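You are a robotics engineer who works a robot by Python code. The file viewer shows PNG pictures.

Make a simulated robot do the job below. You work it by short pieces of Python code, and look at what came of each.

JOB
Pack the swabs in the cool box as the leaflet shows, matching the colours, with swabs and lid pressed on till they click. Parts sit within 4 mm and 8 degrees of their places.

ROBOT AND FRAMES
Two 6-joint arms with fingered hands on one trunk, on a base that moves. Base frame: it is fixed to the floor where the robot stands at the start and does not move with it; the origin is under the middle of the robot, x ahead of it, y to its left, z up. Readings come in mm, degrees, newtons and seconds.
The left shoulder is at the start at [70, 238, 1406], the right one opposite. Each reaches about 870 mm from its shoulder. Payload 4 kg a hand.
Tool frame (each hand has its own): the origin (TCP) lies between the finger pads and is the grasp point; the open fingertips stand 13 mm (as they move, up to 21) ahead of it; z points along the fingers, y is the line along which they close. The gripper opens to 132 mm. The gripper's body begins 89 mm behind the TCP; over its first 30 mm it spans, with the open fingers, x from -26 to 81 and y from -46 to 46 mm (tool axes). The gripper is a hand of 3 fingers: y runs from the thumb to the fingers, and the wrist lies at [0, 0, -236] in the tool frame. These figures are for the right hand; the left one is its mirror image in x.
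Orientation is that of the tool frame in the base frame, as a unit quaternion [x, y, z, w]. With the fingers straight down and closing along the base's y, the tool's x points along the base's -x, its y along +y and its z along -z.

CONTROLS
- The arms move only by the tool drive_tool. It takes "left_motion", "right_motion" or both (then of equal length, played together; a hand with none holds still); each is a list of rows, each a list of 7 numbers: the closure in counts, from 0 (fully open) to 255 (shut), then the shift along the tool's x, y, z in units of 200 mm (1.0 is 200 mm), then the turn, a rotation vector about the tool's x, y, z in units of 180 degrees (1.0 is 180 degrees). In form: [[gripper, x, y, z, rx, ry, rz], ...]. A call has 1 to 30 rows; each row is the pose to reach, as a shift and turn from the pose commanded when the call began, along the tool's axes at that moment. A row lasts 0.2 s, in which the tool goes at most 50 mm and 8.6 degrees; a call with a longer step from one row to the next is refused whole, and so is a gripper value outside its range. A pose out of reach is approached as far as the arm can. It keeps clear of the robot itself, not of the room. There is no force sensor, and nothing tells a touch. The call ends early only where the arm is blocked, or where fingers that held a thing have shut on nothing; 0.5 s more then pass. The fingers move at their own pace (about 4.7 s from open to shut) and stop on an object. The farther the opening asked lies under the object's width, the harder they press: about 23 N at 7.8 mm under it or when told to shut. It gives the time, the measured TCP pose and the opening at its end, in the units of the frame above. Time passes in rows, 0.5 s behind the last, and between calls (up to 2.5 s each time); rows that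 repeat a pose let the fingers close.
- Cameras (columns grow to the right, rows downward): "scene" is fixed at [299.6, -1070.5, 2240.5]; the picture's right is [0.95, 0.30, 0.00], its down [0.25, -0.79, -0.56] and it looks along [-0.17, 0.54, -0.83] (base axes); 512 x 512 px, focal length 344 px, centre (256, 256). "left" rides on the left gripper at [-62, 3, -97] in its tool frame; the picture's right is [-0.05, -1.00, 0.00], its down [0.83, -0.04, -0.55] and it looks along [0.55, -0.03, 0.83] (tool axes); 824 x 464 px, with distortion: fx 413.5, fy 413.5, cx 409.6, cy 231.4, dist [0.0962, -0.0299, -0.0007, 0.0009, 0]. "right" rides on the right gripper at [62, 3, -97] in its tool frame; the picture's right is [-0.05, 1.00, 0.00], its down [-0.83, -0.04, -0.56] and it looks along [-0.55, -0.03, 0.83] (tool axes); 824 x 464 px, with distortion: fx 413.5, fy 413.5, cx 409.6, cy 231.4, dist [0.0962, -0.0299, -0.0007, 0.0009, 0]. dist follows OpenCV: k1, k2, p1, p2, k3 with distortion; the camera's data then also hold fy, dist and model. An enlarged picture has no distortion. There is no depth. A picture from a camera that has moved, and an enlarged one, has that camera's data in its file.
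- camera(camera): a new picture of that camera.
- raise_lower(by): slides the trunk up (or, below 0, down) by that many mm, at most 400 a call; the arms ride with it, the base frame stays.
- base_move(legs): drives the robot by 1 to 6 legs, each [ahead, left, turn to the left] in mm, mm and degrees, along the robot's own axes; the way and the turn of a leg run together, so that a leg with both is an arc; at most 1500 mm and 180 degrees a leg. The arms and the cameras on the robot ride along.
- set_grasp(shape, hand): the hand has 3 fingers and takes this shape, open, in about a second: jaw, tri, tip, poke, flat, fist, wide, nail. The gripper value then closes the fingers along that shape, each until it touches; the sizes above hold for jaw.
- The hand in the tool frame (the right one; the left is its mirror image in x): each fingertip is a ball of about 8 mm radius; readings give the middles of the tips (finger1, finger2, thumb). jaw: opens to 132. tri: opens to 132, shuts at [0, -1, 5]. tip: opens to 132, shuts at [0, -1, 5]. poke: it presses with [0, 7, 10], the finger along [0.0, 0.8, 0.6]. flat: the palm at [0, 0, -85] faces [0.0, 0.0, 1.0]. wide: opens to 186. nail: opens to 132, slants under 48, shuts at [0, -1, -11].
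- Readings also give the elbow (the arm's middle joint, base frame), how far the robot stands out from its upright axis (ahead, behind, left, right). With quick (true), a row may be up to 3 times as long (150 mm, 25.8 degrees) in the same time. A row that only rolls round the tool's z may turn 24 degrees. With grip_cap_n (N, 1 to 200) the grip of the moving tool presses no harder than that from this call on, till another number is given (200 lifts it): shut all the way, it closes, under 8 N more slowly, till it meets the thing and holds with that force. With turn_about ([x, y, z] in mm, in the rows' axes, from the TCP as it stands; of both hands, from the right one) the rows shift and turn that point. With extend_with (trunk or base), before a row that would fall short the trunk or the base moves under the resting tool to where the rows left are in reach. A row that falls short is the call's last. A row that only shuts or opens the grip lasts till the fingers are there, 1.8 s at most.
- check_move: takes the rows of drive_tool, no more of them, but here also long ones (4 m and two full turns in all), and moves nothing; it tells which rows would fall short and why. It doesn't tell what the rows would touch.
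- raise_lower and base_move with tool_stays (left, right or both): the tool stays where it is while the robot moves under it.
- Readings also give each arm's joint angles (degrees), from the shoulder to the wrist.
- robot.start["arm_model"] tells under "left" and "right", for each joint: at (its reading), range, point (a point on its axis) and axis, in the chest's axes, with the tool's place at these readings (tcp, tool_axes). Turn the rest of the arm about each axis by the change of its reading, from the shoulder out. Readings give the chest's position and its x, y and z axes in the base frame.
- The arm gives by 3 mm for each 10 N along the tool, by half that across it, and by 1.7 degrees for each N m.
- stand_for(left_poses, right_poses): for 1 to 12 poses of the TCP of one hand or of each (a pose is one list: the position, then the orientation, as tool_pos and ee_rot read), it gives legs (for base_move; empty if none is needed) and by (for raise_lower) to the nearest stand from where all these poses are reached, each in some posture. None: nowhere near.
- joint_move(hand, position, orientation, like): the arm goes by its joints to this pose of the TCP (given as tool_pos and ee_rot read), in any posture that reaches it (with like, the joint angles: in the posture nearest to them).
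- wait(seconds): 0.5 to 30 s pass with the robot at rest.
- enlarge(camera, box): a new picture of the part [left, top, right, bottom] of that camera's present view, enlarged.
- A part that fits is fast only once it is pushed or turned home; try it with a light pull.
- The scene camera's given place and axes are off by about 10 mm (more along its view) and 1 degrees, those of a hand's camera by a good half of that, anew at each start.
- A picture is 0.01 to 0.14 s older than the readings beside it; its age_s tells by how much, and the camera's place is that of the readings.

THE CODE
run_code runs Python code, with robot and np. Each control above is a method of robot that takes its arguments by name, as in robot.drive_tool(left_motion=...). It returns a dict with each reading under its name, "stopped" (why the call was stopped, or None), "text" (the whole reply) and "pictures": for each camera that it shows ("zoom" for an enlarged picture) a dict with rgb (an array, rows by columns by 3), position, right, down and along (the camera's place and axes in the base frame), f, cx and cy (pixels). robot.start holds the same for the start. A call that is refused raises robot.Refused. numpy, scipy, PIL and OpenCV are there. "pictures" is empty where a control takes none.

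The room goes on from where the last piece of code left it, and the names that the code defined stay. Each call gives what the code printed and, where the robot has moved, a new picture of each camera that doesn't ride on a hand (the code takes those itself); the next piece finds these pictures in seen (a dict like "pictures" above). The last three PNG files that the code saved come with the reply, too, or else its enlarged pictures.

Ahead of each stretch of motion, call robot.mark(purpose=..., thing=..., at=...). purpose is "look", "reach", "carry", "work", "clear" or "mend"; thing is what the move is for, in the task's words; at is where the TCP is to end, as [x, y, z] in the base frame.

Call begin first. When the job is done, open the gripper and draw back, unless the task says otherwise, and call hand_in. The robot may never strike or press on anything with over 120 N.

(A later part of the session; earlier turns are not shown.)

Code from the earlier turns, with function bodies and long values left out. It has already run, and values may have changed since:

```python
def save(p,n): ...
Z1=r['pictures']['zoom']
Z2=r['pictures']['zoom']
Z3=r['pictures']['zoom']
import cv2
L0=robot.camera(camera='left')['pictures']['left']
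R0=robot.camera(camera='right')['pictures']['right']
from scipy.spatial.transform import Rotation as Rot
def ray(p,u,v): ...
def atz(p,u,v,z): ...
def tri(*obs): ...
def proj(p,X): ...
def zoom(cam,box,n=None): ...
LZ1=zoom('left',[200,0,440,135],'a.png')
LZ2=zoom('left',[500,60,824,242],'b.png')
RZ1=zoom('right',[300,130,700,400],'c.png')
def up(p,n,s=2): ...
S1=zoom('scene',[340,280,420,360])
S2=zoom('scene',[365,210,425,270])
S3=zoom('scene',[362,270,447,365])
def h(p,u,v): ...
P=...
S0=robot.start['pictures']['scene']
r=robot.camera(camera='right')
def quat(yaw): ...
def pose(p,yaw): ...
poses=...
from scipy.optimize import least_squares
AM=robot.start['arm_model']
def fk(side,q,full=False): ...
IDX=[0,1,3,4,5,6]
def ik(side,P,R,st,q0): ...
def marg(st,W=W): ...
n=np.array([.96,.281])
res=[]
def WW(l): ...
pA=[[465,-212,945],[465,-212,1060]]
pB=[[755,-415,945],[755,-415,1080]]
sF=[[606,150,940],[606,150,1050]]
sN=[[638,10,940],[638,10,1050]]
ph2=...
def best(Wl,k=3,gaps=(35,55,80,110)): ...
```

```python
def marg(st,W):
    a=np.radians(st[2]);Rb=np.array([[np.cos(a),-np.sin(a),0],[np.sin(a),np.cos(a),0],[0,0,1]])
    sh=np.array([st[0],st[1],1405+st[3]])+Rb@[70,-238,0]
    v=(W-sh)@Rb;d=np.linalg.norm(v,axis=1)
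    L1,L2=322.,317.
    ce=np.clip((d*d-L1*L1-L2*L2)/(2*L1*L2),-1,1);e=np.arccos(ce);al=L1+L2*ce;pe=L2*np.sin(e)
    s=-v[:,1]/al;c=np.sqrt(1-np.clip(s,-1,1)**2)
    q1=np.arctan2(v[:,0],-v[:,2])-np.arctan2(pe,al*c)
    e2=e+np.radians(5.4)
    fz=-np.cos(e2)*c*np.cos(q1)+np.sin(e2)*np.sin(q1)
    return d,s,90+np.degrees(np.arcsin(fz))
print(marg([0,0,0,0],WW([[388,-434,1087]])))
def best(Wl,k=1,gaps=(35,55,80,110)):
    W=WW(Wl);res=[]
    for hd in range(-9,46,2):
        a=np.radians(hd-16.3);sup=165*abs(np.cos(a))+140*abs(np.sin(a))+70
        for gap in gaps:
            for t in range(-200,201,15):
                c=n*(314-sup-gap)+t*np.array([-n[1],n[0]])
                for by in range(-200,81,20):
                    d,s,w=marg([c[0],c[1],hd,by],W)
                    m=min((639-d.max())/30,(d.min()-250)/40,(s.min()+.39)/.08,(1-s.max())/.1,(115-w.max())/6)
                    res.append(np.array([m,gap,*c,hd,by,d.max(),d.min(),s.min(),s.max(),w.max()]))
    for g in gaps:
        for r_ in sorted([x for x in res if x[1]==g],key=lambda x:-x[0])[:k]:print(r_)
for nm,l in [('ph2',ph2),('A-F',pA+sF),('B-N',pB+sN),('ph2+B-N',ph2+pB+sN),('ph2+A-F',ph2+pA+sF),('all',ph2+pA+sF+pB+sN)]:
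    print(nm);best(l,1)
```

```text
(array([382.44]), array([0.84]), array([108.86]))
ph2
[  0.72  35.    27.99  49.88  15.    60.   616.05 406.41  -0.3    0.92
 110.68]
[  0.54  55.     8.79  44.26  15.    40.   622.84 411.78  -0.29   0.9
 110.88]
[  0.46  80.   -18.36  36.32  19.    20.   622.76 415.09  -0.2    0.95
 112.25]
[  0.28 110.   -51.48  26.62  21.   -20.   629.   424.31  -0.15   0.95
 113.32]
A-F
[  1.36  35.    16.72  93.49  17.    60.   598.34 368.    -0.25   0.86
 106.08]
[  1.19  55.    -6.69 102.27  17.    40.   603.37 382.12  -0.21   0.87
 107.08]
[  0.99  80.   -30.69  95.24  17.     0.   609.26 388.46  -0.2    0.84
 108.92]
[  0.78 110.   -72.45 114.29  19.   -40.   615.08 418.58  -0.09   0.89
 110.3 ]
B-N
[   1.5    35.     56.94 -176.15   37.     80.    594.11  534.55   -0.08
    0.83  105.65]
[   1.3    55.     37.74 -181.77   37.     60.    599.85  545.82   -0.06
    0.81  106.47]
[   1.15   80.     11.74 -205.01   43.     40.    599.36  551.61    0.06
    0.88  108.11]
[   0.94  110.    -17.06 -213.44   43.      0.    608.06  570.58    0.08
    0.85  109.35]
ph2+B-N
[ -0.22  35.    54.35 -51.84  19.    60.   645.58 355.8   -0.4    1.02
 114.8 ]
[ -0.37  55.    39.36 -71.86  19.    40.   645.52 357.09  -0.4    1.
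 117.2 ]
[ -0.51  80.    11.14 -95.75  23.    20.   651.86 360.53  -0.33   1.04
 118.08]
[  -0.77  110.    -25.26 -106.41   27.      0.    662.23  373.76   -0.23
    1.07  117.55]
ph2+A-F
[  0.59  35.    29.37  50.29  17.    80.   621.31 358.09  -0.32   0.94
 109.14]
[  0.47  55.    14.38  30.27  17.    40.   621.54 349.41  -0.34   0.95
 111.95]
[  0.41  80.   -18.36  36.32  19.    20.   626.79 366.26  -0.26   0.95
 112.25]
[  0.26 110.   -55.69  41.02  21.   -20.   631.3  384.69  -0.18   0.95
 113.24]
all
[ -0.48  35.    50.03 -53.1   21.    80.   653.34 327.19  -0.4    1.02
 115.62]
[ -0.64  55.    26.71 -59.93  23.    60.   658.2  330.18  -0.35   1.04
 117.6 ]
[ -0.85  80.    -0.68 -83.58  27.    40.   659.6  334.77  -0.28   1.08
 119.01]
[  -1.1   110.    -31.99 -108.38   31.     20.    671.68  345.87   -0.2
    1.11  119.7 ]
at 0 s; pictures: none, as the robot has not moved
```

```python
print('feet',[ (atz(S0,u,v,0),atz(S0,u,v,0)[:2]@n) for u,v in [(305.5,302.5),(313,404)]])
for st in ([12,40,17,30],[10,45,16.5,40],[10,45,16.5,0]):
    print(st);d,s,w=marg(st,WW(ph2+pA+sF+sN));print(np.c_[np.array(ph2+pA+sF+sN),d,s,w])
for st in ([35,-70,17,30],[45,-90,17,30],[50,-110,17,30],[50,-110,17,0],[30,-60,24,30]):
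    print(st,314-np.array(st[:2])@n,marg(st,WW(pB+sN)))
ST2=[10,42,17,30]
mc=np.array([-62,3,-97.]);ma=np.array([.555,-.028,.831]);mr=np.array([-.05,-.9987,0]);md=np.cross(ma,mr)
tgt=np.array([622,80,950.]);out=[]
rng=np.random.default_rng(0)
q0=np.array(robot.start['left_joint angles'])
def segd(p,a,b):
    a=np.array(a,float);b=np.array(b,float);t=np.clip((p-a)@(b-a)/((b-a)@(b-a)),0,1);return np.linalg.norm(p-a-t*(b-a))
for it in range(60000):
    az,el,D,roll=rng.uniform(-45,5),rng.uniform(15,40),rng.uniform(300,420),rng.uniform(-180,180)
    dv=np.array([np.cos(np.radians(az))*np.cos(np.radians(el)),np.sin(np.radians(az))*np.cos(np.radians(el)),-np.sin(np.radians(el))])
    C=tgt-D*dv
    lo=ma+mr*rng.uniform(-.15,.15)+md*rng.uniform(-.25,.25);lo/=np.linalg.norm(lo)
    R=(Rot.from_rotvec(dv*np.radians(roll))*Rot.align_vectors([dv],[lo])[0]).as_matrix()
    Pp=C-R@mc;wr=Pp-236*R[:,2]
    d,s,_=marg([ST2[0],-ST2[1],-ST2[2],ST2[3]],np.array([wr*[1,-1,1]]))
    if d[0]>610 or s[0]<-.32 or s[0]>.8: continue
    pts=[Pp+R@np.array(v) for v in ([0,84,10],[0,-84,10],[0,0,-120])]
    cl=min(segd(p[:2],[465,-212],[606,150]) for p in pts)
    if cl<165 or min(p[2] for p in pts)<990: continue
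    out.append((az,el,D,cl,Pp,R))
print(len(out))
out.sort(key=lambda o:-o[0]+o[2]/15);sol=[]
for o in out[:60]:
    for qq in (q0,[20,0,0,60,0,0,0],[20,0,0,60,90,-60,90],[20,0,0,60,-90,-60,90]):
        q,e=ik('left',o[4],o[5],ST2,qq)
        if e<1: sol.append((np.abs(q-q0).max(),o,q))
sol.sort(key=lambda s:s[0])
for s_ in sol[:16]: print(s_[0],np.array(s_[1][:4]),s_[1][4],s_[1][5][:,2],s_[1][5][:,1],s_[2])
```

```text
feet [(array([299.65, 106.94,   0.  ]), np.float64(317.7107396475981)), (array([ 497.83, -548.76,    0.  ]), np.float64(323.71220935019))]
[12, 40, 17, 30]
[[ 622.   -408.    910.    604.74    0.64   80.99]
 [ 622.   -408.   1030.    557.45    0.76   97.65]
 [ 622.     80.    905.    609.66   -0.17   83.95]
 [ 614.    115.    935.    604.95   -0.23   88.1 ]
 [ 614.    115.   1050.    564.33   -0.27  107.69]
 [ 630.     45.   1050.    546.83   -0.13  110.84]
 [ 492.   -278.    935.    447.17    0.65   90.23]
 [ 492.   -278.   1030.    398.53    0.82   95.69]
 [ 511.   -344.    935.    482.04    0.75   84.01]
 [ 511.   -344.   1030.    437.3     0.91   85.43]
 [ 530.   -415.    950.    518.61    0.82   80.73]
 [ 530.   -415.   1050.    478.71    0.97   79.07]
 [ 545.   -486.    950.    566.45    0.84   79.46]
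 [ 545.   -486.   1050.    530.16    0.95   82.  ]
 [ 655.   -237.    950.    568.68    0.42   94.49]
 [ 655.   -237.   1070.    527.29    0.49  112.53]
 [ 622.     80.   1080.    547.19   -0.21  113.8 ]
 [ 465.   -212.    945.    408.27    0.51   98.46]
 [ 465.   -212.   1060.    348.55    0.7   110.35]
 [ 606.    150.    940.    613.95   -0.29   86.23]
 [ 606.    150.   1050.    576.24   -0.33  105.46]
 [ 638.     10.    940.    581.41   -0.05   93.64]
 [ 638.     10.   1050.    541.44   -0.06  111.75]]
[10, 45, 16.5, 40]
[[ 622.   -408.    910.    614.06    0.63   78.62]
 [ 622.   -408.   1030.    565.43    0.74   96.53]
 [ 622.     80.    905.    615.97   -0.16   81.22]
 [ 614.    115.    935.    610.55   -0.23   85.71]
 [ 614.    115.   1050.    568.31   -0.26  106.01]
 [ 630.     45.   1050.    551.53   -0.13  109.07]
 [ 492.   -278.    935.    456.99    0.63   89.59]
 [ 492.   -278.   1030.    407.19    0.79   96.16]
 [ 511.   -344.    935.    491.82    0.73   83.92]
 [ 511.   -344.   1030.    445.93    0.88   87.28]
 [ 530.   -415.    950.    528.08    0.8    81.09]
 [ 530.   -415.   1050.    486.9     0.94   82.72]
 [ 545.   -486.    950.    575.7     0.81   79.5 ]
 [ 545.   -486.   1050.    538.18    0.93   84.46]
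 [ 655.   -237.    950.    576.98    0.41   92.36]
 [ 655.   -237.   1070.    533.99    0.48  110.8 ]
 [ 622.     80.   1080.    551.04   -0.21  112.15]
 [ 465.   -212.    945.    417.91    0.5    97.25]
 [ 465.   -212.   1060.    356.59    0.68  109.72]
 [ 606.    150.    940.    619.12   -0.28   83.7 ]
 [ 606.    150.   1050.    579.86   -0.32  103.8 ]
 [ 638.     10.    940.    587.99   -0.05   91.39]
 [ 638.     10.   1050.    546.49   -0.06  109.94]]
[10, 45, 16.5, 0]
[[ 622.   -408.    910.    595.61    0.67   85.5 ]
 [ 622.   -408.   1030.    554.07    0.77  101.51]
 [ 622.     80.    905.    597.25   -0.17   89.93]
 [ 614.    115.    935.    593.67   -0.24   93.64]
 [ 614.    115.   1050.    558.44   -0.27  111.81]
 [ 630.     45.   1050.    541.35   -0.13  114.9 ]
 [ 492.   -278.    935.    434.18    0.7    92.99]
 [ 492.   -278.   1030.    391.26    0.86   97.31]
 [ 511.   -344.    935.    470.71    0.79   86.21]
 [ 511.   -344.   1030.    431.43    0.94   85.9 ]
 [ 530.   -415.    950.    509.66    0.86   82.82]
 [ 530.   -415.   1050.    475.34    0.99   78.86]
 [ 545.   -486.    950.    558.85    0.86   82.22]
 [ 545.   -486.   1050.    527.74    0.97   84.52]
 [ 655.   -237.    950.    560.16    0.44   98.93]
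 [ 655.   -237.   1070.    525.      0.5   116.32]
 [ 622.     80.   1080.    543.07   -0.21  117.65]
 [ 465.   -212.    945.    393.87    0.56  102.1 ]
 [ 465.   -212.   1060.    341.81    0.74  113.16]
 [ 606.    150.    940.    602.82   -0.3    92.05]
 [ 606.    150.   1050.    570.19   -0.33  109.62]
 [ 638.     10.    940.    570.8    -0.05   98.66]
 [ 638.     10.   1050.    536.22   -0.06  115.78]]
[35, -70, 17, 30] 300.07 (array([651.13, 611.24, 605.91, 567.67]), array([ 0.47,  0.52, -0.24, -0.27]), array([ 72.43, 100.37,  88.39, 107.14]))
[45, -90, 17, 30] 296.09000000000003 (array([638.19, 597.43, 608.1 , 570.  ]), array([ 0.44,  0.5 , -0.28, -0.31]), array([ 74.64, 103.64,  87.75, 106.55]))
[50, -110, 17, 30] 296.91 (array([630.28, 588.98, 614.76, 577.1 ]), array([ 0.42,  0.48, -0.31, -0.35]), array([ 80.67, 105.45,  85.94, 105.2 ]))
[50, -110, 17, 0] 296.91 (array([618.8 , 583.66, 602.73, 570.09]), array([ 0.43,  0.49, -0.32, -0.35]), array([ 87.93, 109.54,  91.99, 109.52]))
[30, -60, 24, 30] 302.06 (array([640.67, 600.09, 578.07, 537.86]), array([ 0.6 ,  0.68, -0.1 , -0.12]), array([ 71.8 , 101.52,  94.11, 112.12]))
4044
161.1 [-12.1   22.08 385.23 191.71] [ 367.9   125.54 1036.59] [ 0.87 -0.5  -0.  ] [0.46 0.8  0.39] [-35.7 -20.    0.  106.2  87.3 -55.2 -48. ]
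161.1 [-12.1   22.08 385.23 191.71] [ 367.9   125.54 1036.59] [ 0.87 -0.5  -0.  ] [0.46 0.8  0.39] [-35.7 -20.    0.  106.2  87.3 -55.2 -48. ]
168.1 [-12.27  26.24 390.28 171.41] [ 380.9   118.65 1080.26] [ 0.76 -0.65  0.06] [0.46 0.6  0.66] [-29.2 -17.2   0.  109.   84.  -64.5 -55. ]
168.1 [-12.27  26.24 390.28 171.41] [ 380.9   118.65 1080.26] [ 0.76 -0.65  0.06] [0.46 0.6  0.66] [-29.2 -17.2   0.  109.   84.  -64.5 -55. ]
168.1 [-12.27  26.24 390.28 171.41] [ 380.9   118.65 1080.26] [ 0.76 -0.65  0.06] [0.46 0.6  0.66] [-29.2 -17.2   0.  109.   84.  -64.5 -55. ]
169.5 [-12.8   19.47 374.19 182.91] [ 386.22  144.75 1037.76] [ 0.93 -0.32  0.2 ] [0.22 0.89 0.39] [-31.8 -20.1   0.   93.9 -66.8  53.7 107.8]
169.5 [-12.8   19.47 374.19 182.91] [ 386.22  144.75 1037.76] [ 0.93 -0.32  0.2 ] [0.22 0.89 0.39] [-31.8 -20.1   0.   93.9 -66.8  53.7 107.8]
169.5 [-12.06  21.56 389.24 187.59] [ 367.28  125.35 1043.18] [ 0.81 -0.59  0.02] [0.47 0.66 0.58] [-32.3 -16.    0.  105.7  87.7 -59.5 -56.4]
169.5 [-12.06  21.56 389.24 187.59] [ 367.28  125.35 1043.18] [ 0.81 -0.59  0.02] [0.47 0.66 0.58] [-32.3 -16.    0.  105.7  87.7 -59.5 -56.4]
171.0 [-12.1   22.08 385.23 191.71] [ 367.9   125.54 1036.59] [ 0.87 -0.5  -0.  ] [0.46 0.8  0.39] [-35.6 -20.    0.  106.2 -92.6  55.2 132. ]
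171.0 [-12.1   22.08 385.23 191.71] [ 367.9   125.54 1036.59] [ 0.87 -0.5  -0.  ] [0.46 0.8  0.39] [-35.6 -20.    0.  106.2 -92.6  55.2 132. ]
171.5 [-12.01  25.21 391.51 189.49] [ 379.78  138.31 1070.28] [ 0.87 -0.49  0.03] [0.36 0.68 0.64] [-35.1 -20.5   0.  111.2 -94.6  55.7 120.8]
171.5 [-12.01  25.21 391.51 189.49] [ 379.78  138.31 1070.28] [ 0.87 -0.49  0.03] [0.36 0.68 0.64] [-35.1 -20.5   0.  111.2 -94.6  55.7 120.8]
171.6 [-13.13  17.89 373.96 187.62] [ 381.2   136.02 1026.69] [ 0.92 -0.32  0.22] [0.27 0.93 0.23] [-31.  -19.8   0.   90.1 -64.3  55.8 114.4]
171.6 [-13.13  17.89 373.96 187.62] [ 381.2   136.02 1026.69] [ 0.92 -0.32  0.22] [0.27 0.93 0.23] [-31.  -19.8   0.   90.1 -64.3  55.8 114.4]
171.7 [-10.41  23.95 412.54 196.45] [ 352.43  121.48 1069.5 ] [ 0.77 -0.63 -0.04] [0.45 0.5  0.74] [-35.4 -17.5   0.  115.2  78.3 -63.9 -58.6]
at 0 s; pictures: none, as the robot has not moved
```

```python
RZ0b=zoom('right',[380,270,724,464]); LZ0c=zoom('left',[490,0,824,188])
KEYS=['stopped','time_s','left_tool_pos','left_ee_rot','right_tool_pos','right_ee_rot','right_width','right_fingertips','right_joint angles','left_joint angles','right_elbow','robot x, y, heading','chest position']
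ST=dict(robot.start)
def show(r,keys=KEYS):
    ST.update({k:v for k,v in r.items() if k!='pictures'})
    for k in keys:
        if k in r: print(k,np.array(r[k]).round(4).tolist() if r[k] is not None and not isinstance(r[k],str) else r[k])
robot.mark(purpose='reach',thing='far cool pack',at=[548,-412,1087])
r=robot.base_move(legs=[[33,-116,17]]);show(r);print(r['pictures'].keys())
R1=robot.camera(camera='right')['pictures']['right'];save(R1,'r.png')
L1=robot.camera(camera='left')['pictures']['left'];save(L1,'l.png')
print(R1['position'],L1['position'])
```

```text
stopped None
time_s 2.0
left_tool_pos [666.2, 67.8, 1297.1]
left_ee_rot [-0.149, 0.989, 0.001, -0.004]
right_tool_pos [547.9, -413.1, 1087.0]
right_ee_rot [-0.148, 0.989, 0.001, -0.002]
right_width 131.9
right_fingertips [[11.8, 74.0, 5.4], [-12.5, 73.7, 5.5], [-0.4, -74.6, 3.7]]
right_joint angles [-6.5, 77.4, 0.0, 117.8, 75.8, -90.1, -62.9]
left_joint angles [88.4, -23.4, 0.0, 27.0, -0.7, -115.8, 113.1]
right_elbow [294.6, -609.8, 1331.6]
robot x, y, heading [50.9, -110.8, 17.0]
chest position [54.9, -111.6, 1405.2]
dict_keys([])
[ 488.2 -427.4 1184.4] [ 726.1   90.2 1395.3]
at 2 s; pictures: scene, r.png, l.png
```

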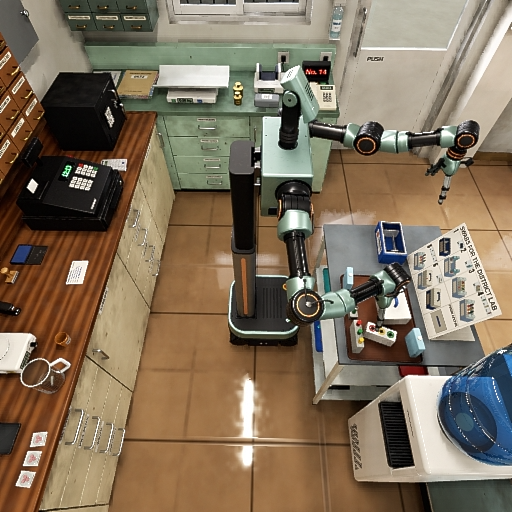

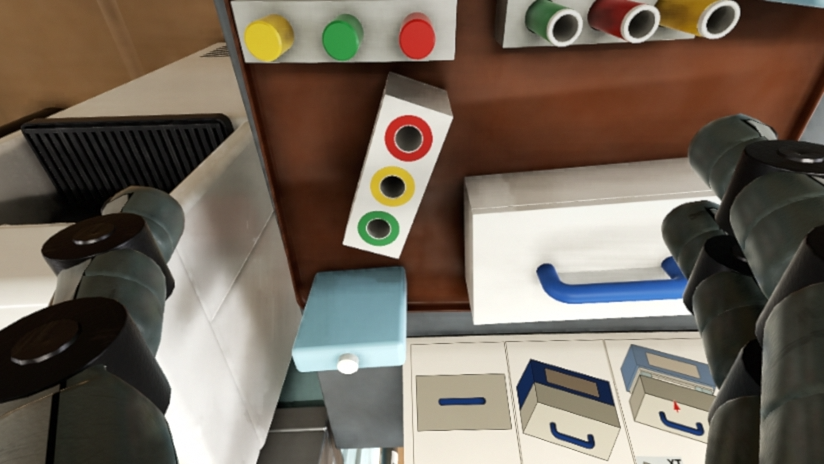

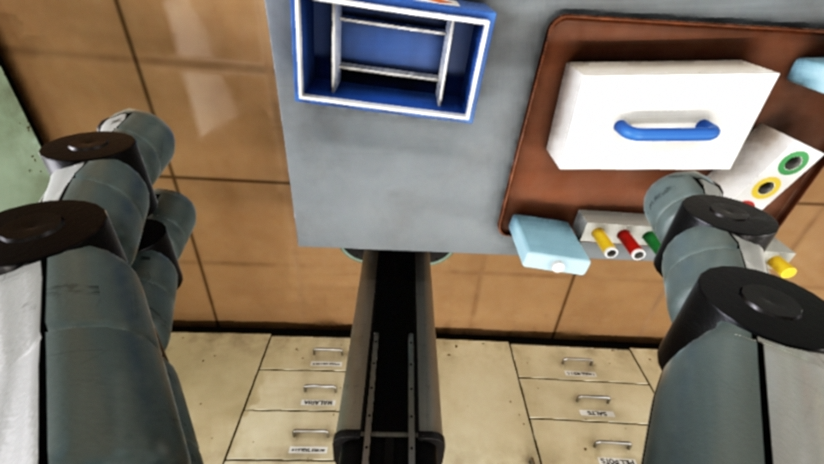

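```python
L1a=zoom('left',[275,0,515,135],'a.png')
L1b=zoom('left',[440,50,824,290],'b.png')
R1a=zoom('right',[220,0,700,270],'c.png')
R1b=zoom('right',[270,160,700,402])
R1c=zoom('right',[480,0,760,158])
S4=zoom('scene',[325,250,395,320])
```

```text
at 2 s; pictures: a.png, b.png, c.png
```

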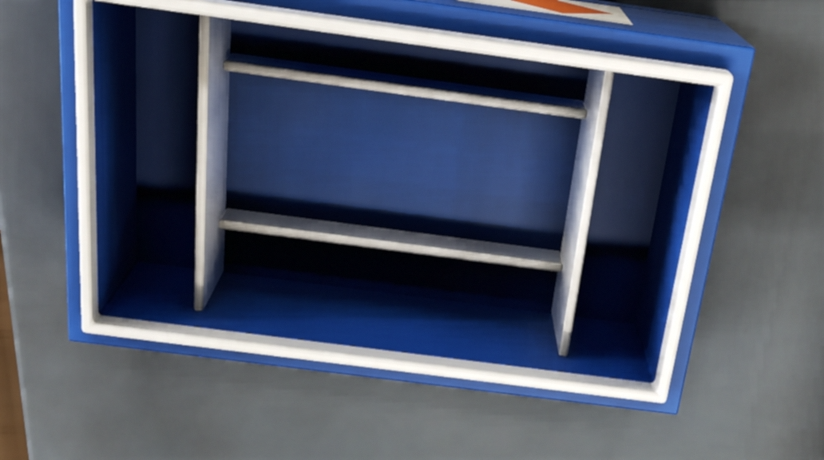

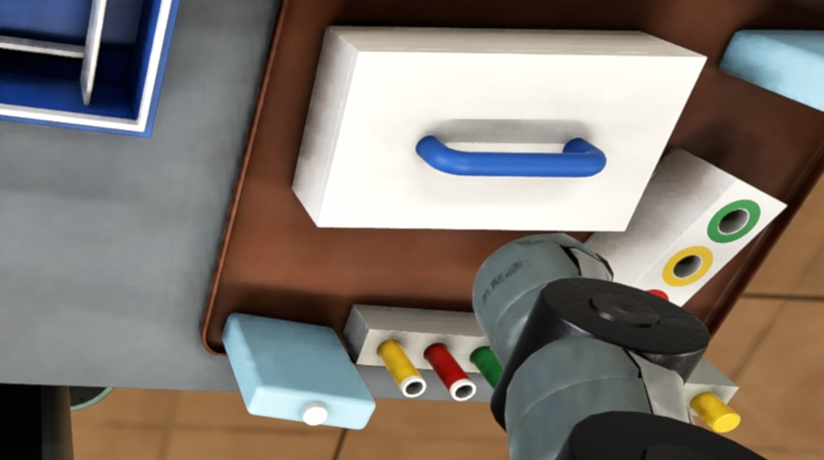

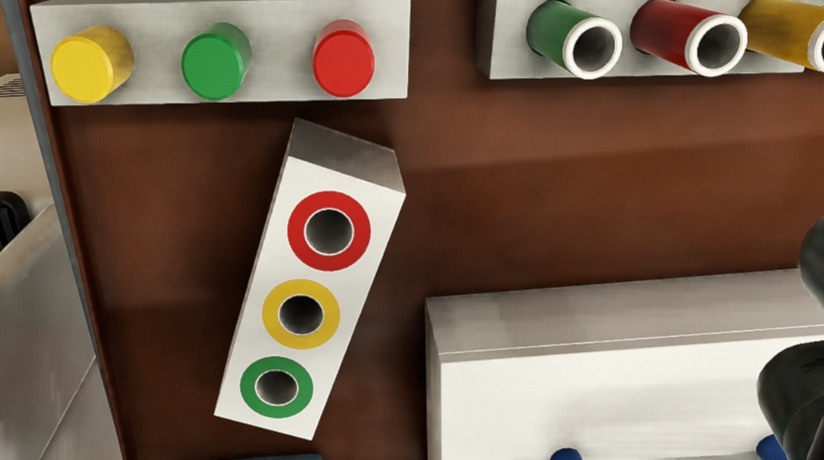

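```python
save(R1b,'a.png');save(R1c,'b.png');up(S4,'c.png')
```

```text
at 2 s; pictures: a.png, b.png, c.png
```

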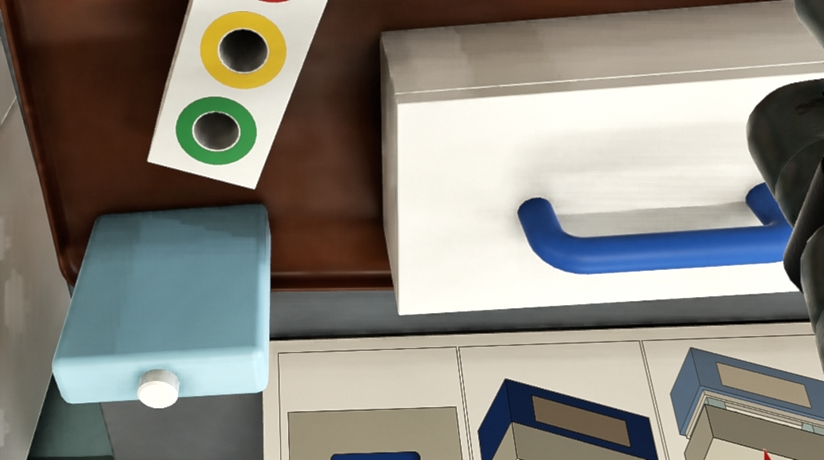

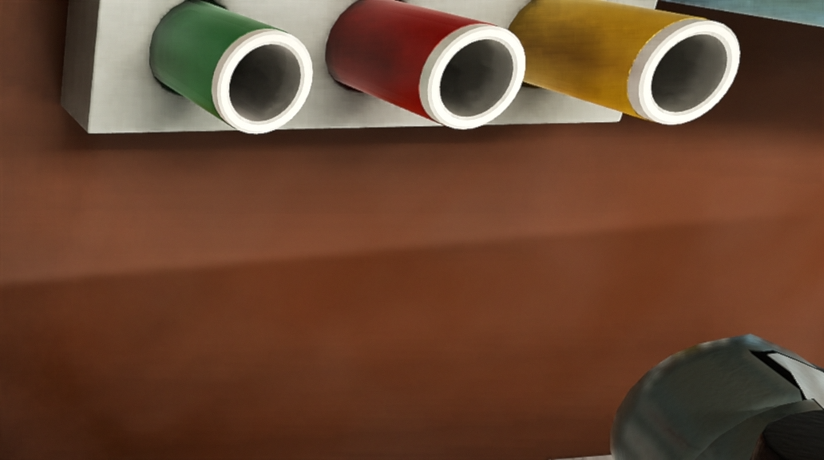

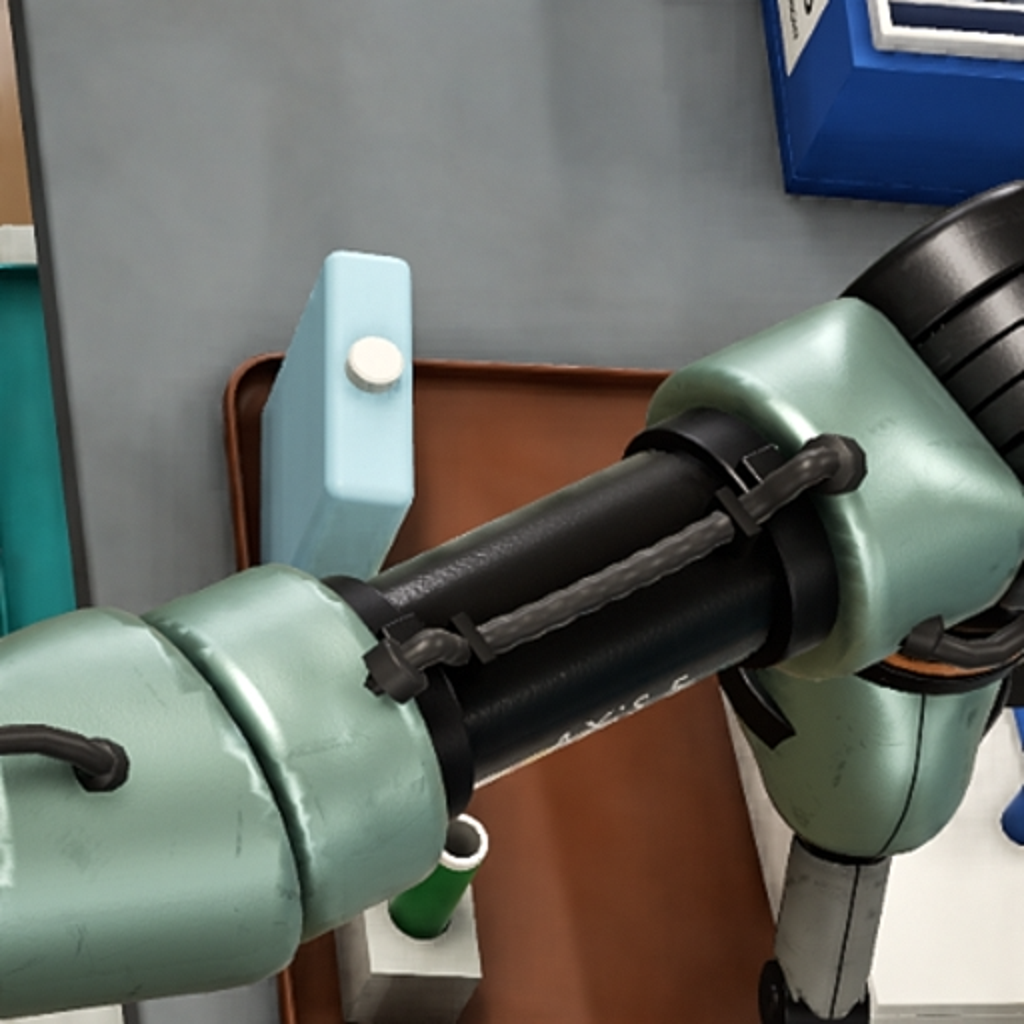

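```python
V={};PR={}
def var(n,v,s=None):
    V[n]=float(v)
    if s is not None: PR[n]=(float(v),s)
for c,(st_,sr) in dict(scene=(10,1),left=(5,.6),right=(5,.6)).items():
    for i in range(3): var(f'{c}t{i}',0,st_);var(f'{c}r{i}',0,sr)
PR['scenet2']=(0,20)
def tag(cam,stop,*ps,sp=.4,sr=.08):
    for p in ps: p['cam']=cam;p['stop']=stop
    if stop and f'{stop}t0' not in V:
        for i in range(3): var(f'{stop}t{i}',0,sp);var(f'{stop}r{i}',0,sr)
tag('scene',None,S0,S1,S2,S3,S4,Z1,Z2,Z3);tag('left','L0',L0,LZ1,LZ2,LZ0c);tag('left','L1',L1,L1a,L1b);tag('right','R0',R0,RZ1,RZ0b);tag('right','R1',R1,R1a,R1b,R1c)
def cor(p,v=None):
    v=v or V;c=p['cam'];s=p['stop']
    t=np.array([v[f'{c}t{i}']+(v[f'{s}t{i}'] if s else 0) for i in range(3)]);w=np.array([v[f'{c}r{i}']+(v[f'{s}r{i}'] if s else 0) for i in range(3)])
    R0_=np.stack([p['right'],p['down'],p['along']],1);R=R0_@cv2.Rodrigues(np.radians(w))[0]
    q=dict(p);q.update(position=p['position']+R0_@t,right=R[:,0],down=R[:,1],along=R[:,2]);return q
for k,val in dict(bx=622,by=80,ba=12.5,rw=49,rl=94,iw=45,il=90,rz=934,sw=55,sl=100,sz=925,tz=850,dl=58,dz=912,gw=25,gz=880,
  kx=625,ky=-405,ka=86,kw=22,kl=54,kz=920,kp=36,lx=655,ly=-237,la=19,lw=55,ll=100,lz=918,yz=855,
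  tx=501,ty=-309,ta=16,tw=17,tl=54,thz=895,sx=539,sy=-450,sa=16,shw=17,shl=54,shz=935).items(): var(k,val)
_cc={}
def ev(e,v):
    if e not in _cc: _cc[e]=compile(e,'e','eval')
    return eval(_cc[e],{},v)
def W3(o,e,v=None):
    v=v or V
    if e is None: return np.array([v[o+'X'],v[o+'Y'],v[o+'Z']])
    x,y,z=ev(e,v);a=np.radians(v[o+'a']);c,s=np.cos(a),np.sin(a)
    return np.array([v[o+'x']+c*x-s*y,v[o+'y']+s*x+c*y,z])
OBS=[]
def ob(o,e,*l,sig=1.):
    if e is None and o+'X' not in V:
        X=tri(*l)[0]
        for a,b in zip('XYZ',X): var(o+a,b)
    for p,u,v in l: OBS.append((o,e,p,u,v,sig))
ob('tg',None,*P['tg'],(R1c,264.5,82.5),h(S4,462,838));ob('tr',None,*P['tr'],(R1c,477,77.5),(L1b,463,391));ob('tyy',None,*P['ty'],(R1c,689.5,72.5),(L1b,413,387.5))
ob('cr',None,*P['cr'],(R1a,343.5,63));ob('cg',None,*P['cg'],(R1a,212,66));ob('cy',None,*P['cy'],(R1a,82,69),(L1b,726.5,421))
ob('k','0,kp,kz',*P['rr'],(R1a,329,232));ob('k','0,0,kz',*P['ry'],(R1a,301,315),(L1b,688,266));ob('k','0,-kp,kz',*P['rg'],(R1a,276.5,388),(L1b,734,221))
ob('k','kw,kl,kz',*P['rk1'],(R1a,405,194.5));ob('k','-kw,kl,kz',*P['rk2'],(R1a,289,155));ob('k','-kw,-kl,kz',*P['rk3'],(R1a,214.5,415),(L1b,787,205));ob('k','kw,-kl,kz',*P['rk4'],(R1a,311,440))
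ob('k','-kw,kl,yz',(R1a,295,118),h(S1,293,725));ob('k','kw,kl,yz',(R1a,394,151),(LZ2,553,73));ob('k','-kw,-kl,yz',h(S1,643,853))
ob('l','-lw,-ll,lz',*P['lid1'],(R1a,441,362),(L1b,625,231));ob('l','-lw,ll,lz',*P['lid2'],(L1b,318,226));ob('l','lw,-ll,lz',h(S1,913,489),(R1b,399.5,314.5),(L1b,707,57));ob('l','lw,ll,lz',h(S3,458,72),(L1b,358,51))
ob('l','-lw,-ll,yz',*P['lidb'],(R1a,426,298));ob('l','-lw,ll,yz',h(S3,154,150),(L1b,293,187));ob('l','lw,ll,yz',(L1b,327,27));ob('l','lw,-ll,yz',(L1b,641,31),h(S1,846,566))
ob('b','-rw,rl,rz',*P['b1'],(L1a,82,332),sig=1.5);ob('b','-rw,-rl,rz',*P['b2'],(L1a,666,402),sig=1.5);ob('b','rw,rl,rz',*P['b3'],sig=1.5);ob('b','rw,-rl,rz',h(S2,709,750),(L1a,733,74),sig=1.5)
ob('b','-sw,sl,sz',*P['bs1'],(L1a,69,340));ob('b','-sw,-sl,sz',*P['bs2'],(L1a,678,414));ob('b','sw,-sl,sz',h(S2,725,790),(L1a,754,46))
ob('b','-sw,-sl,tz',h(S2,234,908));ob('b','sw,-sl,tz',h(S2,628,938));ob('b','-sw,sl,tz',h(S2,164,355))
ob('b','-iw,dl,dz',(L1a,198,310),(LZ1,295,292));ob('b','-iw,-dl,dz',(L1a,563,355),(LZ1,662,224));ob('b','iw,dl,dz',h(S2,586,357));ob('b','iw,-dl,dz',h(S2,647,702))
ob('b','-gw,dl-1.5,gz',(L1a,220,223),(LZ1,305,203));ob('b','-gw,-dl+1.5,gz',(L1a,561,265));ob('b','gw,dl-1.5,gz',(L1a,225,66),(LZ1,253,43),h(S2,479,427));ob('b','gw,-dl+1.5,gz',(L1a,584,113))
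ob('t','tw,-tl,thz',*P['th1'],(R1c,88.5,133));ob('t','-tw,-tl,thz',*P['th2']);ob('t','tw,tl,thz',(R1c,620,121),(LZ2,279,221));ob('t','-tw,tl,thz',(RZ1,691,62),(LZ2,277,278),(L1b,357,364));ob('t','-tw,-tl,yz',(RZ1,417,96),h(S1,112,511))
ob('s','-shw,shl,shz',*P['sh1']);ob('s','-shw,-shl,shz',*P['sh2'],(R1a,31,6));ob('s','shw,-shl,shz',(R1a,51,105),h(S1,307,857));ob('s','shw,shl,shz',(R1a,407,97),(RZ1,383,256));ob('s','-shw,-shl,yz',*P['shb'])
ob('pA',None,(LZ2,215,361),(L1b,315,414),h(S4,377,361));ob('pB',None,h(S3,679,734),(R1b,158,394))
EDG=[]
def resid(v):
    cs={};r=[]
    def C(p):
        if id(p) not in cs: cs[id(p)]=cor(p,v)
        return cs[id(p)]
    for o,e,p,u,w,s in OBS: r.append((proj(C(p),W3(o,e,v))[0]-[u,w])/s)
    for p,fn,uv,nr,s in EDG: r.append(((proj(C(p),fn(v))-uv)*nr).sum(1)/s)
    r.append([(v[k]-m)/s for k,(m,s) in PR.items()])
    return np.concatenate(r)
SD={}
def solve(names=None,nfev=15):
    names=names or list(V)
    def f(x):
        v=dict(V);v.update(zip(names,x));return np.r_[resid(v),(x-x0)/200]
    x0=np.array([V[k] for k in names]);s=least_squares(f,x0,loss='soft_l1',f_scale=1.5,max_nfev=nfev,x_scale='jac')
    V.update(zip(names,s.x));SD.update(zip(names,np.sqrt(np.diag(np.linalg.inv(s.jac.T@s.jac)))))
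    print('rms',np.sqrt(np.mean(s.fun**2)))
    for i,o in enumerate(OBS):
        if np.abs(s.fun[2*i:2*i+2]).max()>2.5: print('out',o[0],o[1],o[2]['stop'],o[3:5],s.fun[2*i:2*i+2])
def pv(names=None): print(', '.join(f'{k}={V[k]:.2f}±{SD.get(k,0):.2f}' for k in (names.split() if names else V)))
import time;t0=time.time();solve();pv();print(time.time()-t0)
```

```text
rms 1.0660945558507724
out tg None L0 (521, 254) [0.59 2.79]
out tyy None L0 (359, 286) [0.57 2.74]
out tyy None L1 (413, 387.5) [0.65 3.03]
out cg None L0 (805, 223) [ 4.21 -0.08]
out cy None L1 (726.5, 421) [0.53 3.24]
out b -sw,sl,sz None (118.75, 98.25) [-3.56  0.2 ]
out b -sw,sl,tz None (81.75, 177.25) [-2.59 -0.09]
out b -iw,-dl,dz L0 (662, 224) [-2.53  0.5 ]
out t -tw,-tl,thz R0 (430, 130) [0.72 2.52]
out t tw,tl,thz R1 (620, 121) [-4.26  0.14]
out s -shw,shl,shz R0 (375, 205) [-5.51 -0.08]
out s shw,-shl,shz None (153.25, 428.25) [2.56 0.11]
out pB None None (339.25, 366.75) [-1.76 -6.61]
scenet0=1.84±6.38, scener0=-0.00±0.14, scenet1=-0.30±5.36, scener1=0.05±0.20, scenet2=-1.13±10.72, scener2=-0.14±0.27, leftt0=-0.97±2.96, leftr0=-0.10±0.17, leftt1=0.73±3.60, leftr1=-0.12±0.22, leftt2=2.57±4.00, leftr2=0.19±0.27, rightt0=-0.42±3.68, rightr0=0.05±0.19, rightt1=-0.15±3.25, rightr1=-0.10±0.23, rightt2=10.76±4.26, rightr2=-0.04±0.26, L0t0=-0.55±0.59, L0r0=-0.17±0.12, L0t1=0.40±0.50, L0r1=-0.11±0.10, L0t2=-0.11±0.37, L0r2=0.13±0.11, L1t0=-0.92±0.82, L1r0=-0.06±0.09, L1t1=0.20±0.42, L1r1=-0.15±0.11, L1t2=0.34±0.43, L1r2=0.13±0.11, R0t0=-0.17±0.40, R0r0=0.17±0.14, R0t1=-0.83±0.74, R0r1=-0.04±0.08, R0t2=0.31±0.46, R0r2=0.01±0.07, R1t0=-0.34±0.46, R1r0=-0.10±0.11, R1t1=0.51±0.56, R1r1=-0.09±0.10, R1t2=1.37±0.88, R1r2=0.00±0.07, bx=621.69±2.68, by=79.54±2.83, ba=12.64±0.30, rw=48.59±0.43, rl=93.47±0.74, iw=44.57±0.44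, il=90.00±200.00, rz=938.41±5.19, sw=54.94±0.43, sl=99.81±0.76, sz=929.44±5.21, tz=856.23±5.61, dl=60.10±0.49, dz=915.82±5.36, gw=24.35±0.24, gz=882.54±5.52, kx=625.76±3.37, ky=-406.45±3.65, ka=86.04±0.33, kw=21.74±0.21, kl=57.34±0.46, kz=919.66±5.20, kp=36.05±0.36, lx=653.53±3.03, ly=-234.55±2.96, la=18.78±0.31, lw=54.75±0.44, ll=98.91±0.76, lz=920.71±5.20, yz=859.25±5.48, tx=499.83±2.75, ty=-309.50±3.12, ta=15.10±0.32, tw=15.50±0.21, tl=55.54±0.46, thz=894.85±5.31, sx=537.01±3.25, sy=-449.61±3.82, sa=14.88±0.35, shw=13.93±0.19, shl=55.73±0.46, shz=934.69±5.13, tgX=508.46±2.85, tgY=-344.39±3.24, tgZ=943.34±5.09, trX=499.18±2.73, trY=-309.13±3.09, trZ=943.03±5.10, tyyX=489.58±2.63, tyyY=-275.13±2.95, tyyZ=944.49±5.10, crX=527.37±3.10, crY=-415.04±3.60, crZ=959.62±5.04, cgX=536.70±3.24, cgY=-449.83±3.80, cgZ=959.25±5.08, cyX=545.98±3.39, cyY=-484.51±4.01, cyZ=959.94±5.06, pAX=459.05±2.48, pAY=-208.78±2.77, pAZ=963.71±5.09, pBX=755.18±4.37, pBY=-410.21±3.86, pBZ=970.29±5.33
3.6788225173950195
at 2 s; pictures: none, as the robot has not moved
```

```python
def chk(z,p):
    hh,ww=z['rgb'].shape[:2];uu,vv=np.meshgrid(np.arange(ww),np.arange(hh))
    d=((uu-z['cx'])/z['f'])[...,None]*z['right']+((vv-z['cy'])/z['f'])[...,None]*z['down']+z['along']
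    m=proj(p,d.reshape(-1,3)*300+z['position']).reshape(hh,ww,2).astype(np.float32)
    w=cv2.remap(p['rgb'],m[...,0],m[...,1],cv2.INTER_CUBIC)
    a=cv2.cvtColor(z['rgb'],cv2.COLOR_RGB2GRAY).astype(np.float32);b=cv2.cvtColor(w,cv2.COLOR_RGB2GRAY).astype(np.float32)
    mask=((m[...,0]>3)&(m[...,1]>3)&(m[...,0]<p['rgb'].shape[1]-4)&(m[...,1]<p['rgb'].shape[0]-4)).astype(np.uint8)
    cc,M=cv2.findTransformECC(a,b,np.eye(2,3,dtype=np.float32),cv2.MOTION_AFFINE,(3,100,1e-6),mask,5)
    print(round(cc,3),round(z['f']/p['f'],2),M[:,:2].ravel().round(4).tolist(),M@[ww/2,hh/2,1]-[ww/2,hh/2],z['f'],z['cx'],z['cy'])
for z,p in [(R1a,R1),(R1b,R1),(R1c,R1),(RZ1,R0),(LZ1,L0),(LZ2,L0),(L1b,L1),(S1,S0),(S2,S0),(S3,S0)]: chk(z,p)
for p in (R0,R1,L0,L1): print(p['position'].tolist(),p['right'].tolist(),p['along'].tolist())
```

```text
0.994 1.75 [1.0003999471664429, -9.999999747378752e-05, -9.999999747378752e-05, 1.0003000497817993] [-0.26 -0.43] 721.6 330.8 392.5
0.993 1.93 [1.000499963760376, 9.999999747378752e-05, -0.00019999999494757503, 0.9998000264167786] [-0.29 -0.37] 796.8 276.1 136.6
0.985 2.96 [1.000599980354309, -0.0010999999940395355, 9.999999747378752e-05, 1.0013999938964844] [-0.59 -0.72] 1225.1 -181.8 665.7
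0.995 1.73 [1.000100016593933, 9.999999747378752e-05, 0.00019999999494757503, 0.9997000098228455] [-0.3  -0.29] 715.2 264.6 173.4
0.983 3.51 [1.0, 0.000699999975040555, -0.0, 1.0006999969482422] [-1.38 -0.5 ] 1449.7 717.6 789.2
0.992 2.58 [1.0006999969482422, 0.0006000000284984708, 0.00019999999494757503, 0.9991999864578247] [-0.54 -0.27] 1065.3 -203.7 432.7
0.991 1.94 [1.000100016593933, -0.00039999998989515007, -0.00019999999494757503, 1.0010000467300415] [-0.43 -0.37] 803.7 29.9 346.1
0.964 6.4 [1.000599980354309, 0.0008999999845400453, -0.0008999999845400453, 1.0025999546051025] [-2.55 -3.43] 2204.8 -537.6 -153.6
0.913 8.53 [1.0042999982833862, -0.002400000113993883, -0.0017999999690800905, 1.0046000480651855] [-3.42 -4.69] 2939.8 -930.1 392.5
0.97 5.39 [0.9994999766349792, -0.0006000000284984708, 0.0010999999940395355, 0.9986000061035156] [-2.05 -2.54] 1856.7 -544.3 -75.5
[327.6, -432.3, 1185.3] [0.0524, 0.9987, 0.0008] [0.5527, -0.0283, -0.8329]
[488.2, -427.4, 1184.4] [-0.2412, 0.9704, 0.002] [0.5345, 0.1345, -0.8344]
[705.2, -6.4, 1396.2] [0.0502, -0.9987, -0.0053] [-0.5587, -0.0237, -0.829]
[726.1, 90.2, 1395.3] [0.3416, -0.9399, -0.0036] [-0.5279, -0.1888, -0.828]
at 2 s; pictures: none, as the robot has not moved
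```

```python
for c in ('scene','left','right'): var(c+'f',0,.001)
def cor(p,v=None):
    v=v or V;c=p['cam'];s=p['stop']
    t=np.array([v[f'{c}t{i}']+(v[f'{s}t{i}'] if s else 0) for i in range(3)]);w=np.array([v[f'{c}r{i}']+(v[f'{s}r{i}'] if s else 0) for i in range(3)])
    R0_=np.stack([p['right'],p['down'],p['along']],1);R=R0_@cv2.Rodrigues(np.radians(w))[0]
    k=1+v[c+'f']/100
    q=dict(p);q.update(position=p['position']+R0_@t,right=R[:,0],down=R[:,1],along=R[:,2],cx=p['cx']-.5,cy=p['cy']-.5,f=p['f']*k,fy=p.get('fy',p['f'])*k);return q
def solve(names=None,it=12,verbose=True):
    names=names or list(V)
    def f(x):
        v=dict(V);v.update(zip(names,x));return resid(v)
    x=np.array([V[k] for k in names]);npr=len(PR)
    for _ in range(it):
        r=f(x);J=np.stack([(f(x+1e-3*e)-r)/1e-3 for e in np.eye(len(x))],1)
        w=1/(1+(r/2)**2);w[-npr:]=1
        H=J.T@(J*w[:,None])+np.eye(len(x))*1e-4;dx=-np.linalg.solve(H,J.T@(w*r));x=x+dx
        if np.abs(dx).max()<.02:break
    r=f(x);V.update(zip(names,x));SD.update(zip(names,np.sqrt(np.diag(np.linalg.inv(H)))))
    print('it',_,'rms',np.sqrt(np.mean(r**2)).round(2),'mad',np.median(np.abs(r)).round(2))
    if verbose:
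        for i,o in enumerate(OBS):
            if np.abs(r[2*i:2*i+2]).max()>2.5: print('out',o[0],o[1],o[2]['stop'],o[3:5],r[2*i:2*i+2])
solve();pv()
```

```text
it 4 rms 0.69 mad 0.32
out cg None L0 (805, 223) [3.07 0.24]
out s -shw,shl,shz R0 (375, 205) [-5.56  0.14]
scenet0=3.23±5.92, scener0=-0.17±0.11, scenet1=-4.10±4.54, scener1=-0.18±0.18, scenet2=-6.52±9.99, scener2=-0.28±0.24, leftt0=-0.53±2.38, leftr0=-0.26±0.14, leftt1=8.10±2.81, leftr1=0.12±0.19, leftt2=2.09±3.45, leftr2=0.41±0.24, rightt0=-2.88±3.52, rightr0=0.30±0.13, rightt1=1.17±3.00, rightr1=-0.62±0.20, rightt2=5.13±3.24, rightr2=-0.06±0.24, L0t0=0.04±0.38, L0r0=0.02±0.07, L0t1=-0.02±0.37, L0r1=0.12±0.06, L0t2=-0.37±0.35, L0r2=-0.02±0.06, L1t0=-0.04±0.38, L1r0=-0.02±0.07, L1t1=0.07±0.37, L1r1=-0.12±0.06, L1t2=0.38±0.35, L1r2=0.03±0.06, R0t0=0.08±0.37, R0r0=0.01±0.07, R0t1=-0.19±0.37, R0r1=-0.02±0.07, R0t2=-0.25±0.36, R0r2=-0.00±0.07, R1t0=-0.10±0.37, R1r0=-0.00±0.07, R1t1=0.20±0.37, R1r1=0.01±0.07, R1t2=0.28±0.36, R1r2=0.00±0.07, bx=616.86±2.18, by=73.33±2.06, ba=12.65±0.28, rw=48.07±0.37, rl=92.70±0.66, iw=44.05±0.38, il=90.00±100.00, rz=945.73±4.23, sw=54.48±0.39, sl=99.08±0.68, sz=936.61±4.25, tz=862.66±4.61, dl=60.06±0.43, dz=922.69±4.36, gw=24.26±0.21, gz=888.73±4.53, kx=622.08±3.00, ky=-411.75±3.49, ka=85.94±0.30, kw=21.66±0.19, kl=57.41±0.41, kz=926.79±4.23, kp=35.83±0.31, lx=648.73±2.63, ly=-240.21±2.68, la=18.73±0.29, lw=54.42±0.40, ll=99.23±0.69, lz=928.17±4.23, yz=867.75±4.48, tx=496.40±2.38, ty=-315.13±2.90, ta=14.92±0.30, tw=15.71±0.18, tl=55.40±0.39, thz=902.37±4.33, sx=533.40±2.90, sy=-454.30±3.67, sa=14.86±0.31, shw=13.72±0.16, shl=55.57±0.41, shz=942.38±4.16, tgX=505.57±2.49, tgY=-349.34±3.06, tgZ=949.98±4.14, trX=496.19±2.37, trY=-314.69±2.87, trZ=950.16±4.14, tyyX=486.95±2.26, tyyY=-280.18±2.71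, tyyZ=950.37±4.15, crX=524.05±2.76, crY=-419.69±3.45, crZ=967.37±4.07, cgX=533.22±2.90, cgY=-454.22±3.66, cgZ=967.39±4.08, cyX=542.51±3.05, cyY=-488.79±3.87, cyZ=967.54±4.10, pAX=455.44±2.07, pAY=-213.48±2.41, pAZ=971.44±4.10, pBX=755.35±3.65, pBY=-415.23±3.70, pBZ=972.24±4.17, scenef=0.00±0.00, leftf=0.00±0.00, rightf=-0.00±0.00
at 2 s; pictures: none, as the robot has not moved
```

```python
OBS[:]=[o for o in OBS if not (o[3:5] in [(805,223),(375,205)])]
from scipy.spatial.transform import Slerp
from scipy.ndimage import gaussian_filter1d
def RY(yaw): return Rot.from_quat(quat(yaw))
CMD={s:[np.array(ST[s+'_tool_pos'],float),Rot.from_quat(ST[s+'_ee_rot']),0] for s in ('left','right')}
def cnt(w): return float(np.clip(round(255*(1-w/132)),0,255))
def path(side,wps,v=42,wv=8,n=None,rnd=10,acc=(2,3)):
    P=[CMD[side][0]]+[np.array(w[0],float) for w in wps];R=[CMD[side][1]]
    for w in wps: R.append(w[1] if w[1] is not None else R[-1])
    L=[max(np.linalg.norm(P[i+1]-P[i])/(wps[i][2] if len(wps[i])>2 else v),np.degrees((R[i].inv()*R[i+1]).magnitude())/wv,1e-3) for i in range(len(wps))]
    S=np.r_[0,np.cumsum(L)];M=600;ss=np.linspace(0,S[-1],M)
    rv=np.array([(R[0].inv()*r).as_rotvec() for r in R]);A=np.c_[np.array(P),rv]
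    D=np.stack([np.interp(ss,S,A[:,j]) for j in range(6)],1)
    if len(wps)>1 and rnd:
        E=np.r_[2*D[0]-D[:0:-1],D,2*D[-1]-D[-2::-1]];D=gaussian_filter1d(E,rnd/v/S[-1]*M*1.5,axis=0)[M-1:2*M-1]
    n=n or int(np.ceil(S[-1]+(acc[0]+acc[1])/2-.5))
    k=np.arange(n)+.5;sp=np.minimum(1,np.minimum(k/max(acc[0],.5),(n-k)/max(acc[1],.5)));u=np.cumsum(sp)/sp.sum()*S[-1]
    Q=np.stack([np.interp(u,ss,D[:,j]) for j in range(6)],1)
    return [(q[:3],R[0]*Rot.from_rotvec(q[3:])) for q in Q]
def rows(side,ps,g=None):
    p0,r0,g0=CMD[side];g=g0 if g is None else g;gs=np.broadcast_to(g,len(ps))
    return [[float(gg)]+[float(x) for x in np.r_[r0.inv().apply(p-p0)/200,(r0.inv()*r).as_rotvec()/np.pi]] for gg,(p,r) in zip(gs,ps)]
LOG=[]
def go(ps,g=None,left=None,**kw):
    a=dict(right_motion=rows('right',ps,g))
    if left is not None: a['left_motion']=rows('left',left)
    r=robot.drive_tool(**a,**kw);ST.update({k:v for k,v in r.items() if k!='pictures'})
    CMD['right']=[ps[-1][0].copy(),ps[-1][1],a['right_motion'][-1][0]]
    if left is not None: CMD['left'][:2]=left[-1]
    m=np.array(r['right_tool_pos']);e=np.degrees((Rot.from_quat(r['right_ee_rot'])*ps[-1][1].inv()).as_rotvec())
    LOG.append((r['time_s'],ps[-1],m,e,r['right_width'],r['right_fingertips']))
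    print('t',r['time_s'],'n',len(ps),'stopped',r['stopped'],'| cmd',ps[-1][0],'meas-cmd',m-ps[-1][0],'rot err',e,'| w',r['right_width'],np.array(r['right_fingertips']).tolist(),'\n   q',np.array(r['right_joint angles']),'chest',np.array(r['chest position']))
    if r['stopped']: print(r['text'])
    return r
def test(ps,left=None):
    a=dict(right_motion=rows('right',ps))
    if left is not None: a['left_motion']=rows('left',left)
    print(robot.check_move(**a)['text'])
c3=cor(S3);cb=cor(R1b);c4=cor(S4)
print('B',[atz(*h(c3,u,v),965.5) for u,v in [(608,631),(668,629),(738,855),(666,860)]],[atz(cb,u,v,z) for u,v,z in [(110,213.5,869),(255,204,869),(75,403.5,966),(255,391.5,966)]])
print('A',[atz(*h(c4,u,v),965.5) for u,v in [(325,262),(410,270),(414,495),(327,485)]])
def RH(az):
    a=np.radians(az);z=np.array([np.cos(a),np.sin(a),0]);x=np.array([0,0,-1.]);return Rot.from_matrix(np.stack([x,np.cross(z,x),z],1))
pl=path('left',[([560,90,1220],Slerp([0,1],Rot.concatenate([CMD['left'][1],RH(-30)]))(.4)),([387+40,155-152,1045],RH(-30))],n=20)
pr=path('right',[([755,-415,1030],RY(109))],n=20)
q=ST['left_joint angles']
for p_,r_ in pl:
    q,e=ik('left',p_,r_.as_matrix(),[50,-110,17,0],q);print(p_,q,e)
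test(pr,pl)
```

```text
B [array([ 730.59, -380.12,  965.5 ]), array([ 751.39, -372.57,  965.5 ]), array([ 779.58, -451.98,  965.5 ]), array([ 755.54, -461.67,  965.5 ])] [array([ 756.11, -452.9 ,  869.  ]), array([ 732.7 , -383.91,  869.  ]), array([ 777.75, -447.02,  966.  ]), array([ 752.19, -376.55,  966.  ])]
A [array([ 435.68, -179.61,  965.5 ]), array([ 460.42, -174.56,  965.5 ]), array([ 473.76, -251.52,  965.5 ]), array([ 449.08, -256.02,  965.5 ])]
[ 662.41   68.59 1294.35] [  87.8  -23.     0.    27.    -0.  -114.9  112.6] 4.7
[ 651.03   70.97 1286.09] [  84.8  -23.     0.    31.2   -1.  -115.   110.4] 20.4
[ 635.86   74.14 1275.07] [  77.6  -23.     0.    42.1   -2.8 -115.   106.7] 41.9
[ 620.69   77.31 1264.06] [  58.2  -23.     0.    73.9   -4.8 -115.    98.2] 52.8
[ 605.51   80.49 1253.04] [  47.7  -23.     0.    90.5   -3.7 -115.    92.2] 51.4
[ 590.34   83.66 1242.03] [  40.4  -23.     0.   101.4   -2.1 -115.    87.5] 45.8
[ 575.18   86.78 1230.99] [  34.5  -23.     0.   109.8   -0.3 -115.    83.3] 38.5
[ 560.5    87.7  1218.87] [  29.4  -23.     0.   116.5    1.8 -115.    79.7] 32.5
[ 547.34   81.66 1203.31] [  22.7  -23.     0.   122.     5.4 -111.7   75.9] 33.4
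[ 534.67   73.43 1186.67] [  14.3  -23.     0.   126.8   10.1 -104.8   71.1] 34.6
[ 522.     65.14 1170.  ] [  5.6 -23.    0.  130.2  15.4 -96.8  65.4] 34.1
[ 509.33   56.86 1153.33] [ -2.9 -23.    0.  132.1  21.2 -88.3  58.6] 31.9
[ 496.67   48.57 1136.67] [-11.  -23.    0.  132.5  27.7 -79.6  50.5] 28.3
[ 484.     40.29 1120.  ] [-18.1 -23.    0.  131.5  35.2 -71.5  41. ] 23.2
[ 471.33   32.   1103.33] [-24.1 -23.    0.  129.4  43.8 -64.7  30.2] 16.8
[ 458.67   23.71 1086.67] [-28.8 -23.    0.  126.2  53.2 -59.5  18.2] 9.2
[ 446.     15.43 1070.  ] [-32.3 -23.    0.  122.3  63.1 -56.2   5.5] 0.4
[ 435.44    8.52 1056.11] [-33.  -19.6   0.  117.5  74.2 -54.5  -4.5] 0.0
[ 429.11    4.38 1047.78] [-33.  -17.7   0.  114.3  80.8 -54.3 -10.8] 0.0
[ 427.    3. 1045.] [-33.  -17.2   0.  113.2  82.9 -54.5 -12.9] 0.0
left hand would fall short: row 1, 2, 3, 4, 5, 6, 7, 8, 9, 10, 11, 12, 13, 14, 15, 16, 17, 18, 19, 20 (row 1: joint 2, 5 at its end (1 is at the shoulder); short by 5.0 mm and 1.0 degrees; the last pose is in reach with the trunk moved by -750.0 mm; with extend_with the robot looks for a place from which the rows are in reach)
left fingertips at the last pose, as now bent (base frame): [[465.0, 68.0, 1058.0], [465.0, 68.0, 1034.0], [389.0, -61.0, 1046.0]]
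right fingertips at the last pose, as now bent (base frame): [[819.0, -378.0, 1027.0], [827.0, -401.0, 1027.0], [682.0, -438.0, 1028.0]]
at 2 s; pictures: scene
```

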